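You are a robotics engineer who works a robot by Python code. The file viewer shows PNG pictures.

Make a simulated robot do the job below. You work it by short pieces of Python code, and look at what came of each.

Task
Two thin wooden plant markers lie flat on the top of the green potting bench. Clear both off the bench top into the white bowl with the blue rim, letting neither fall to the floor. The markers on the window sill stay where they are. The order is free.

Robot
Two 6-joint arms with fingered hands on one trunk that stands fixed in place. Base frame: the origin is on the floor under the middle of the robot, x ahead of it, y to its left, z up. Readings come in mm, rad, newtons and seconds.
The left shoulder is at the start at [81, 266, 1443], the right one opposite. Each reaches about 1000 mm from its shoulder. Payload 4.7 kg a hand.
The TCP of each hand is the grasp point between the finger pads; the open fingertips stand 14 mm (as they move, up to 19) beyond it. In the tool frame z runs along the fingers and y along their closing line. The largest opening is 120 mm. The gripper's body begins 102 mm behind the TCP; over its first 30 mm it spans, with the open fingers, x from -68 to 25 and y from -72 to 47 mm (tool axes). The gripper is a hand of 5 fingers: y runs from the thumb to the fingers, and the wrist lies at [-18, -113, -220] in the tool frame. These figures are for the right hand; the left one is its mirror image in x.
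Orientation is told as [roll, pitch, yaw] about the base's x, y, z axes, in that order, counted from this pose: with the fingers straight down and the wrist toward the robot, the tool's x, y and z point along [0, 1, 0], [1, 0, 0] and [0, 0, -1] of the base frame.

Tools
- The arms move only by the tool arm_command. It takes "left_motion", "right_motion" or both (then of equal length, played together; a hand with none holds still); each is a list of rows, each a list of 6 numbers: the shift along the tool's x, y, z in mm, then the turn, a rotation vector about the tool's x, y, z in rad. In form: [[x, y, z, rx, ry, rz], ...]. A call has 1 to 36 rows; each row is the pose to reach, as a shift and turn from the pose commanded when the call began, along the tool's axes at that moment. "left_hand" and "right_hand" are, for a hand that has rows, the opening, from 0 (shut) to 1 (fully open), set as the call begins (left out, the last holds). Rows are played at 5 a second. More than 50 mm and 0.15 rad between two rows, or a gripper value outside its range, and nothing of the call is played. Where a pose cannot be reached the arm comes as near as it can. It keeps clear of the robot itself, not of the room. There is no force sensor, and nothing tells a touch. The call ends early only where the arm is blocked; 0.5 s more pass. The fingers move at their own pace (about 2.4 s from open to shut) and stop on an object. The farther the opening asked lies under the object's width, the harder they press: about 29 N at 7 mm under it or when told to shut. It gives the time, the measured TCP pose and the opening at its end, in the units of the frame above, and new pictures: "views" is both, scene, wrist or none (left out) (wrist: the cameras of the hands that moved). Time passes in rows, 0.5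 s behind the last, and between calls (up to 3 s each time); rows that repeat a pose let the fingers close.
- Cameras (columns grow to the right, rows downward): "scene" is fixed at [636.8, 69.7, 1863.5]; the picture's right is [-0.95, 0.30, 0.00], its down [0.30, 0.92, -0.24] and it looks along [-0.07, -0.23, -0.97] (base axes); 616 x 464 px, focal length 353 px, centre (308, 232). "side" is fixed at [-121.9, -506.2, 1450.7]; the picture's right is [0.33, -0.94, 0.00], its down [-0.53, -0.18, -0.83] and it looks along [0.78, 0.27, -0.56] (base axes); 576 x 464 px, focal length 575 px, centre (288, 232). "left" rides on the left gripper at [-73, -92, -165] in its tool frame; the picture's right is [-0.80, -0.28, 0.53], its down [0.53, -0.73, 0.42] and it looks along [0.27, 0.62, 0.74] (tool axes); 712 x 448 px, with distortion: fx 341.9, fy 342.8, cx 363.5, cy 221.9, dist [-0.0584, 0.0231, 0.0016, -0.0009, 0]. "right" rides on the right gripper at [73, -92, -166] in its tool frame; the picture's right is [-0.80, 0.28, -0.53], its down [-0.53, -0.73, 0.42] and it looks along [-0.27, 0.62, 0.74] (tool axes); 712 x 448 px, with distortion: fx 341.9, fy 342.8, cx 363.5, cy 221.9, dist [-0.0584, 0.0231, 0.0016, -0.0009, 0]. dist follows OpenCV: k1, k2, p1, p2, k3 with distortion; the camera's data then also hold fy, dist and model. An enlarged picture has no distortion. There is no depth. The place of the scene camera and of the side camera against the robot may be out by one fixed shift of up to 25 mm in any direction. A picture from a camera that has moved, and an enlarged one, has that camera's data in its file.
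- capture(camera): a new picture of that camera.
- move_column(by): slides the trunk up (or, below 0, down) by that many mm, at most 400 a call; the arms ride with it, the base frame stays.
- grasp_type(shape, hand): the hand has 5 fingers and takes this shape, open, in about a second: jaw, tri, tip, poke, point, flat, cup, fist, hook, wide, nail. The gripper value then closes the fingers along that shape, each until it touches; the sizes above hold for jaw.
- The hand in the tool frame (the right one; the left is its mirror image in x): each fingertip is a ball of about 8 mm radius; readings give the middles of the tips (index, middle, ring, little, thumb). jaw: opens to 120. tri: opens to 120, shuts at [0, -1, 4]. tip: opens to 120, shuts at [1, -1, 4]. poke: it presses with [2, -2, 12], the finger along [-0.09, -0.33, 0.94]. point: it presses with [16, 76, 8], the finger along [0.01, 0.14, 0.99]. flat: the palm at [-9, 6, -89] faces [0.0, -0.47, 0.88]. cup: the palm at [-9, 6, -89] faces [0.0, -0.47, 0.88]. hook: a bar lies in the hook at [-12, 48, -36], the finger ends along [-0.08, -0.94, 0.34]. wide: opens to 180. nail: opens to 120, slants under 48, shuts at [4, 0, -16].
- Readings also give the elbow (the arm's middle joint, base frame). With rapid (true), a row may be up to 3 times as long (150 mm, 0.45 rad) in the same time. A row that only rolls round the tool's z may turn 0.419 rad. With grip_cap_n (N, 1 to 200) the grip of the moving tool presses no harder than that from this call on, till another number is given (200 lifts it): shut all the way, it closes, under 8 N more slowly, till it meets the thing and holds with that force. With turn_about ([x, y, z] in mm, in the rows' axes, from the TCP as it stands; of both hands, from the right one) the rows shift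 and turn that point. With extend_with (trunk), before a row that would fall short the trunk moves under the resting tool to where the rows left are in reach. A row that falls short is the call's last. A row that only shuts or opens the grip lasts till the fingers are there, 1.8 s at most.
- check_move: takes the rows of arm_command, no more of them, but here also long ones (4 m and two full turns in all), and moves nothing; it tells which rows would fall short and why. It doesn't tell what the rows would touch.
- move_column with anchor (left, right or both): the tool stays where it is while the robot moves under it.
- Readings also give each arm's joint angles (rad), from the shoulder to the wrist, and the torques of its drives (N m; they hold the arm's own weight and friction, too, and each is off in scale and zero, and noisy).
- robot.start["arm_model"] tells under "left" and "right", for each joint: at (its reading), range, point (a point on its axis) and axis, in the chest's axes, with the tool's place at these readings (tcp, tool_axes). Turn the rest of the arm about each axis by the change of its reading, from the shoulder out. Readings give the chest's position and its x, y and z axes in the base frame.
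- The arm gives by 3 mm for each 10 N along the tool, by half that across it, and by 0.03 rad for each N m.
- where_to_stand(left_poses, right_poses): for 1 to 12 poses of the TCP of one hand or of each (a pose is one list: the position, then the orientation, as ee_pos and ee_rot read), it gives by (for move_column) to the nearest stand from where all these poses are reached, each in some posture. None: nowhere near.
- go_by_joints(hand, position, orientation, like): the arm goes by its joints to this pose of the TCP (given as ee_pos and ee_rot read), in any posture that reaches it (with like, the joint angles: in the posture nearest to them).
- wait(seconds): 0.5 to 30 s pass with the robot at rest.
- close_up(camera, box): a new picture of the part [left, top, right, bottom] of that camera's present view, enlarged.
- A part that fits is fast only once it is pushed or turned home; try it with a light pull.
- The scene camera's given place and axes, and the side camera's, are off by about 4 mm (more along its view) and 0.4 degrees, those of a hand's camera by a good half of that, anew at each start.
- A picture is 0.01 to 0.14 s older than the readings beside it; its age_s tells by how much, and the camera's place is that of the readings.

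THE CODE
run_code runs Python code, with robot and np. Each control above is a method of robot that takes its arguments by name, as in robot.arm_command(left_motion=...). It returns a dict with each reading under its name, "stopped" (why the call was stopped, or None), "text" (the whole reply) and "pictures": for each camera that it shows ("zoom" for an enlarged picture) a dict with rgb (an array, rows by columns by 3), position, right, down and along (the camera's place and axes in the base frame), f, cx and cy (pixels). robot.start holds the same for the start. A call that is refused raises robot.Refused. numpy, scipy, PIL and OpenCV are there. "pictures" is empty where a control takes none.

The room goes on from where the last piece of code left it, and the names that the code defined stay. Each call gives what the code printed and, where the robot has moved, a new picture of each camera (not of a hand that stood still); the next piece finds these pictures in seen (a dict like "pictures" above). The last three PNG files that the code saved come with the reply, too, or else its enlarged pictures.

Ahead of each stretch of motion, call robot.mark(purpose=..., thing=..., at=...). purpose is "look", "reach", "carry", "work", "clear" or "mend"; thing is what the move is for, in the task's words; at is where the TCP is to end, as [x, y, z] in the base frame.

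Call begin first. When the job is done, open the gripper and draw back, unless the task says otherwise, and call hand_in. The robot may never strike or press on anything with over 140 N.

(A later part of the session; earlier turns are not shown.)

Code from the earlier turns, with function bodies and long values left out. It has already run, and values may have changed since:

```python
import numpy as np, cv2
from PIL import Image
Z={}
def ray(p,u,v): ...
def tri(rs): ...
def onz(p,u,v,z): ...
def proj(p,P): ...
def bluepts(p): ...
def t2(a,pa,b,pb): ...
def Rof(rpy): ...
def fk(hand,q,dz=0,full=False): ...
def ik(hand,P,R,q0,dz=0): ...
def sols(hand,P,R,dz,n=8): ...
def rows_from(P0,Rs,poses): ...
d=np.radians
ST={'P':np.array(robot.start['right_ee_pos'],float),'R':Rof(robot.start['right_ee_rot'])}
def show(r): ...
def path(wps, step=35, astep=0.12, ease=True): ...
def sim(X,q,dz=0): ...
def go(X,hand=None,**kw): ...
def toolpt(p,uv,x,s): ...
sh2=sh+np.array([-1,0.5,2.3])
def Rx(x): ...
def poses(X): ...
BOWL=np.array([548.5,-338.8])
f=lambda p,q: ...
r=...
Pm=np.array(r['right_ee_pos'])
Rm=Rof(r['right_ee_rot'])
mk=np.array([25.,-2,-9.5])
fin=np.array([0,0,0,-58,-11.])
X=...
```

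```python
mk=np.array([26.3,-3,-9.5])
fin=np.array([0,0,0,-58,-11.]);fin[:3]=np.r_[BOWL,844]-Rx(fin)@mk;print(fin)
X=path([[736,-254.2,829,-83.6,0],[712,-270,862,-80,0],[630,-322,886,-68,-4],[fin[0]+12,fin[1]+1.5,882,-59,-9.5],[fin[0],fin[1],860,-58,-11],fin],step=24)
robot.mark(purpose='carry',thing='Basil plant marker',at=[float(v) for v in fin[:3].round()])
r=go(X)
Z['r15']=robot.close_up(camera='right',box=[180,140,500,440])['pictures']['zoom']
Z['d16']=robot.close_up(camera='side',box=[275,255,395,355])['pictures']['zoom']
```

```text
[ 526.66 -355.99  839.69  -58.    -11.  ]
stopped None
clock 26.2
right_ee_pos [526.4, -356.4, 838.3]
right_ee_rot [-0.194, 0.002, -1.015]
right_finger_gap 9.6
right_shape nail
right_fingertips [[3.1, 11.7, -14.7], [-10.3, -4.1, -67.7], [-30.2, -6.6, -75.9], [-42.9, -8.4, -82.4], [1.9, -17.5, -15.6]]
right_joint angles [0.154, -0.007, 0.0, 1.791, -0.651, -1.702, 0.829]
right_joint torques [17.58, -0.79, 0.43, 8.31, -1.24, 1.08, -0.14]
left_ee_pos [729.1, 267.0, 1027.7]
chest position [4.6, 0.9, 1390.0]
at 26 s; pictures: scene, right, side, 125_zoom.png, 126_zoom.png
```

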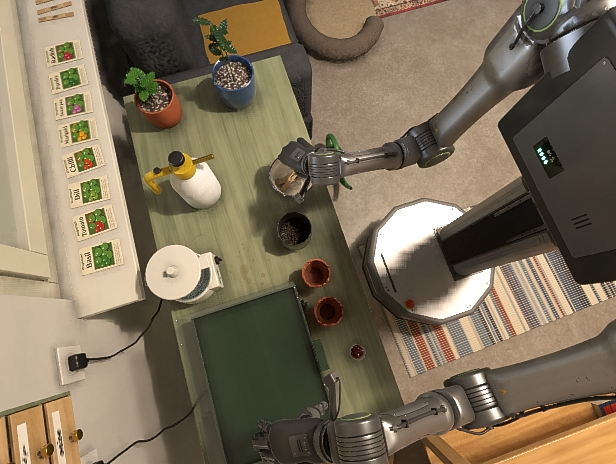

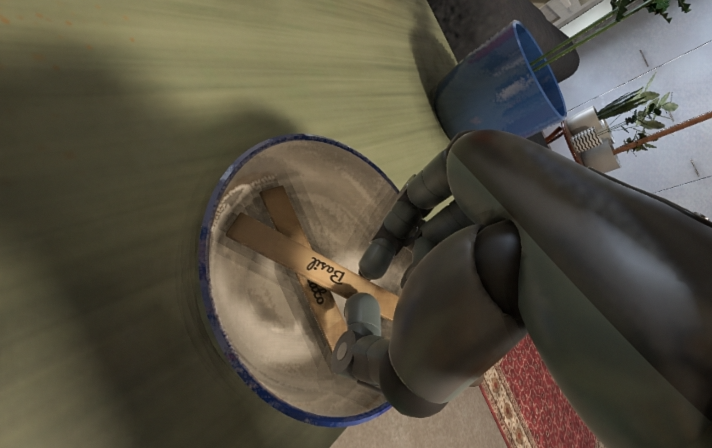

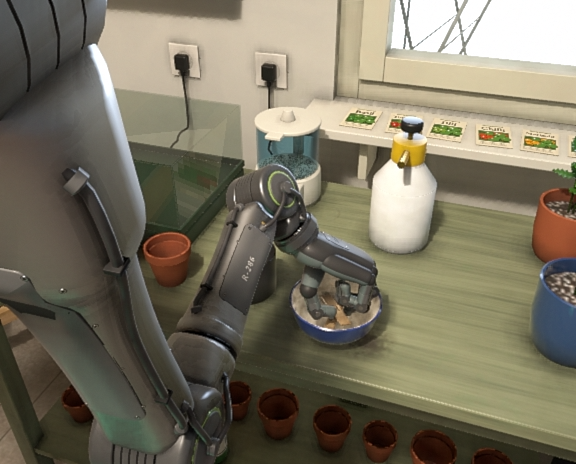

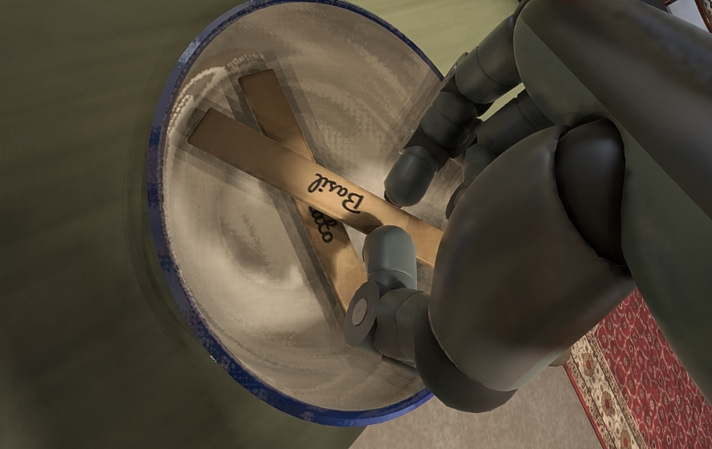

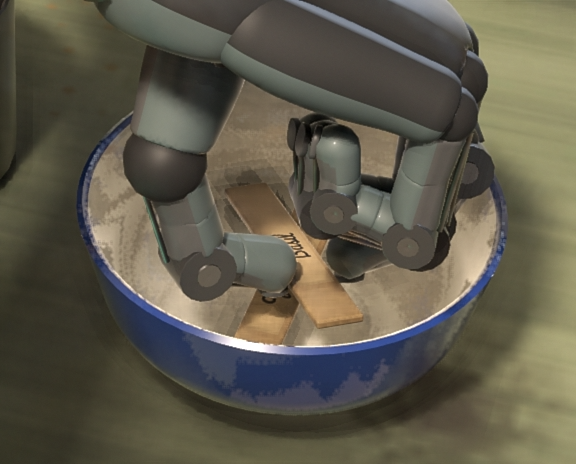

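```python
robot.mark(purpose='clear',thing='Basil plant marker',at=[float(v) for v in fin[:3].round()])
r=go(np.array([fin]),hand=27/120)
Z['r16']=robot.close_up(camera='right',box=[180,140,500,440])['pictures']['zoom']
Z['d17']=robot.close_up(camera='side',box=[275,255,395,355])['pictures']['zoom']
XO=path([fin,[526,-357,880,-56,-8],[505,-400,945,-42,-2],[470,-460,1000,-25,0]],step=35)
q=sim(XO,r['right_joint angles'],-55)
print(robot.check_move(right_motion=rows_from(ST['P'],ST['R'],poses(XO)))['text'])
```

```text
stopped None
clock 27.9
right_ee_pos [526.7, -356.3, 838.5]
right_ee_rot [-0.193, 0.002, -1.015]
right_finger_gap 27.1
right_shape nail
right_fingertips [[3.0, 21.4, -14.7], [-10.2, -4.6, -55.9], [-29.9, -8.2, -67.0], [-44.0, -9.2, -74.8], [2.6, -23.1, -16.2]]
right_joint angles [0.154, -0.007, 0.0, 1.791, -0.651, -1.7, 0.831]
right_joint torques [18.24, -0.55, 0.5, 9.07, -1.26, 0.99, -0.19]
left_ee_pos [729.0, 267.1, 1027.7]
chest position [4.5, 1.0, 1390.0]
[ 526.5 -356.2  857.3  -57.5   -9.7] [ 0.17  0.    0.    1.85 -0.63 -1.74  0.8 ] 0.0 [ 173. -266.  970.]
[ 525.2 -358.6  889.2  -55.    -7.2] [ 0.16  0.03  0.    1.96 -0.58 -1.79  0.74] 0.0 [ 173. -278.  970.]
[ 517.8 -374.1  916.   -49.7   -4.5] [ 0.14  0.12  0.    2.07 -0.43 -1.81  0.7 ] 0.0 [ 163. -315.  970.]
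[ 507.9 -394.4  938.7  -43.7   -2.4] [ 0.11  0.25  0.    2.17 -0.24 -1.84  0.69] 0.0 [ 151. -370.  978.]
[ 497.1 -414.6  961.1  -37.6   -1.2] [ 0.08  0.4   0.    2.24 -0.04 -1.84  0.72] 0.0 [ 140. -431.  996.]
[ 484.6 -436.   981.4  -31.5   -0.4] [ 0.05  0.57  0.    2.29  0.18 -1.79  0.78] 0.0 [ 122. -498. 1029.]
[ 475.  -451.9  994.1  -27.2   -0. ] [ 0.01  0.71  0.    2.32  0.32 -1.72  0.83] 0.0 [ 106. -545. 1062.]
[ 470. -460. 1000.  -25.   -0.] [-0.01  0.78  0.    2.32  0.39 -1.67  0.84] 0.0 [  97. -567. 1082.]
every row is in reach
right fingertips at the last pose, as now bent (base frame): [[491.0, -466.0, 1016.0], [462.0, -467.0, 1057.0], [450.0, -483.0, 1068.0], [443.0, -495.0, 1076.0], [450.0, -447.0, 1017.0]]
at 28 s; pictures: scene, right, side, 129_zoom.png, 130_zoom.png
```

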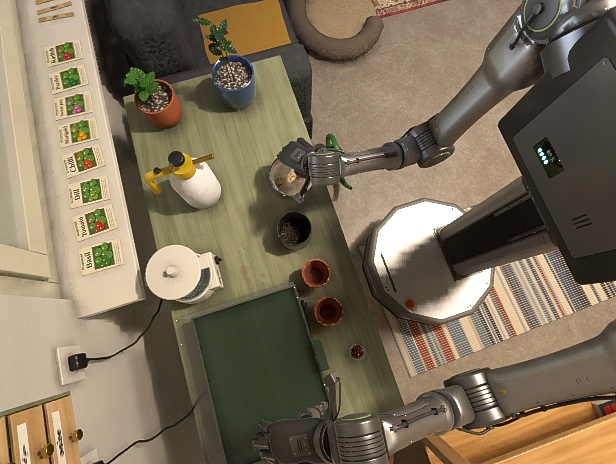

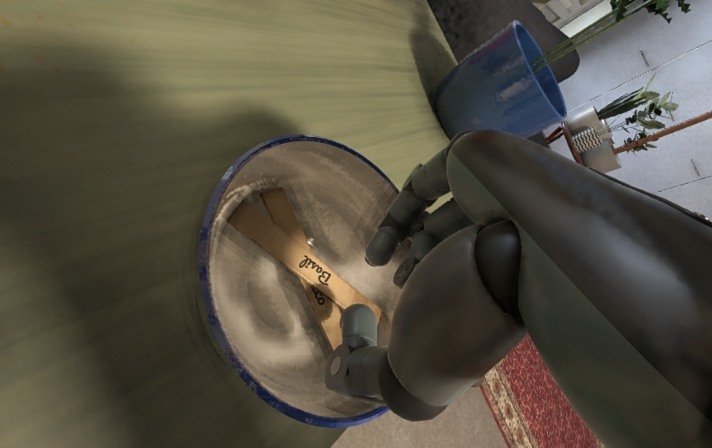

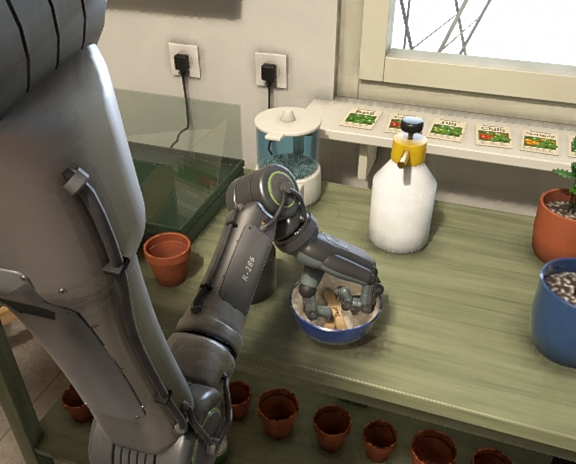

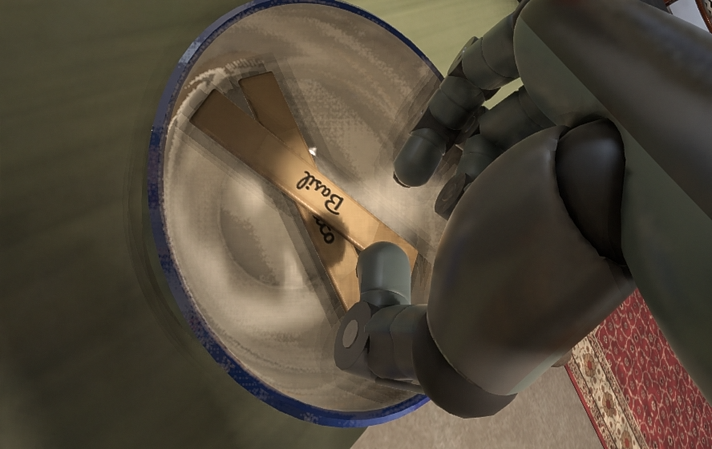

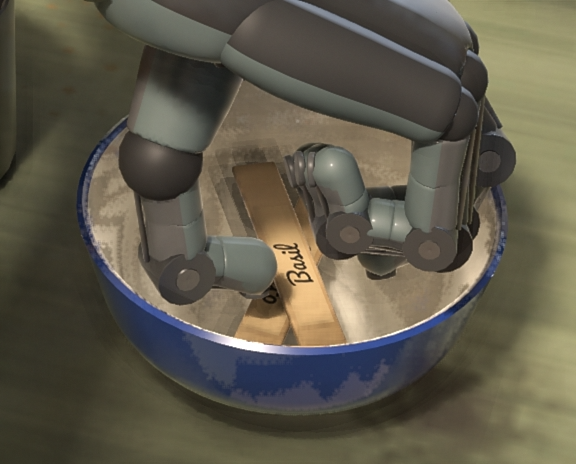

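```python
robot.mark(purpose='clear',thing='white bowl with the blue rim',at=[470,-460,1000])
r=go(XO[:2])
if r['stopped'] is None:
    r=go(XO[2:],hand=1.0,grip_cap_n=200)
Z['s13']=robot.close_up(camera='scene',box=[255,140,335,205])['pictures']['zoom']
now=robot.capture(camera='scene')['pictures']['scene']['rgb']
Image.fromarray(np.hstack([robot.start['pictures']['scene']['rgb'][:,:400],now[:,:400]])).resize((1600,928)).save('cmp.png')
Image.fromarray(Z['s13']['rgb']).save('bowl.png')
```

```text
stopped None
clock 28.9
right_ee_pos [524.0, -357.6, 889.1]
right_ee_rot [-0.124, 0.0, -0.958]
right_finger_gap 27.2
right_shape nail
right_fingertips [[3.0, 21.4, -14.7], [-10.2, -4.6, -55.9], [-30.5, -9.2, -65.3], [-42.8, -10.0, -73.9], [2.6, -23.1, -16.2]]
right_joint angles [0.148, 0.028, 0.0, 1.963, -0.578, -1.772, 0.745]
right_joint torques [17.96, 0.66, 0.38, 8.52, -1.17, 1.2, -0.23]
left_ee_pos [728.9, 267.1, 1027.6]
chest position [4.4, 0.7, 1390.0]
stopped None
clock 30.9
right_ee_pos [469.3, -459.9, 999.1]
right_ee_rot [-0.005, 0.003, -0.438]
right_finger_gap 112.3
right_shape nail
right_fingertips [[0.4, 67.7, 2.8], [-10.2, -4.6, -55.9], [-30.5, -9.2, -65.3], [-42.8, -10.0, -73.9], [-0.8, -69.6, 2.2]]
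right_joint angles [-0.021, 0.77, 0.0, 2.327, 0.377, -1.672, 0.838]
right_joint torques [10.59, 9.57, 0.29, 5.74, -0.88, 1.52, -0.16]
left_ee_pos [729.4, 265.9, 1027.0]
chest position [4.8, -1.4, 1391.2]
at 31 s; pictures: scene, right, side, cmp.png, bowl.png
```

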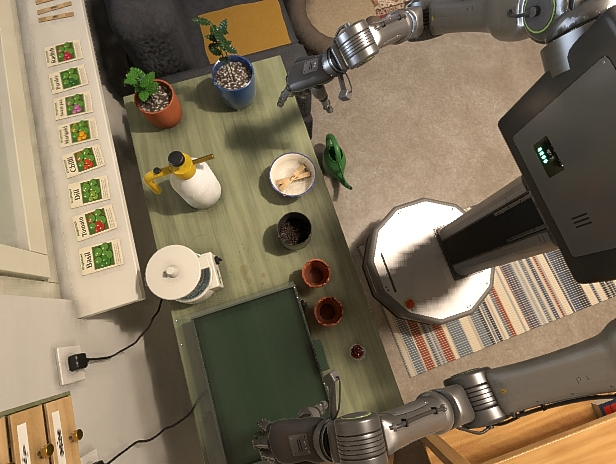

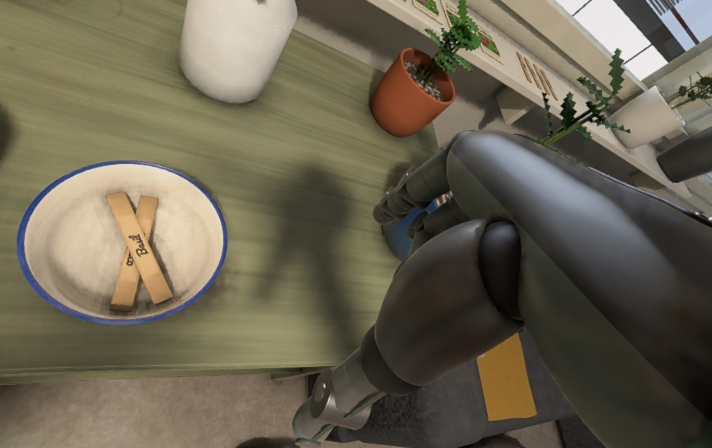

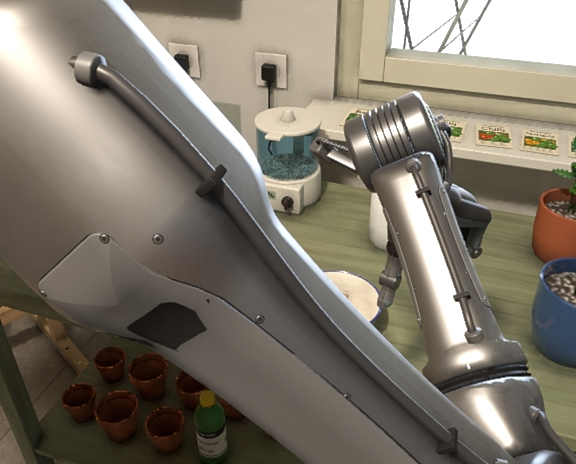

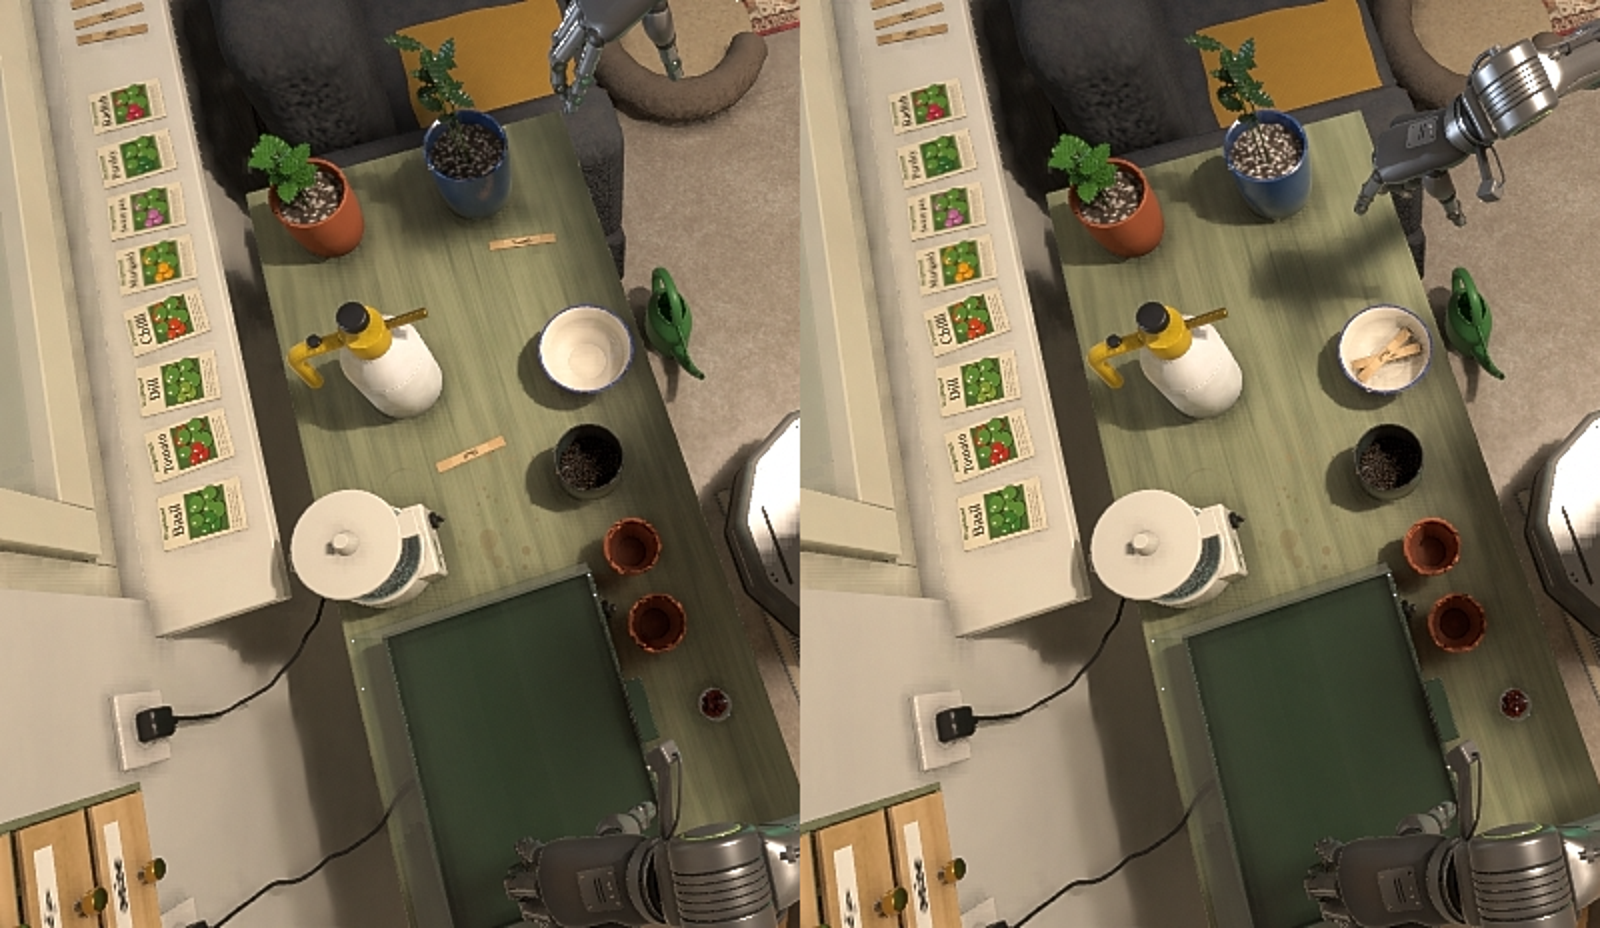

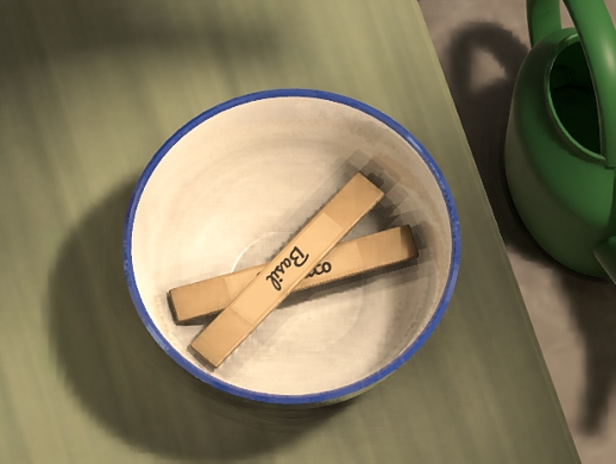

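Request:
hand_in()

```text
Handed in.
```

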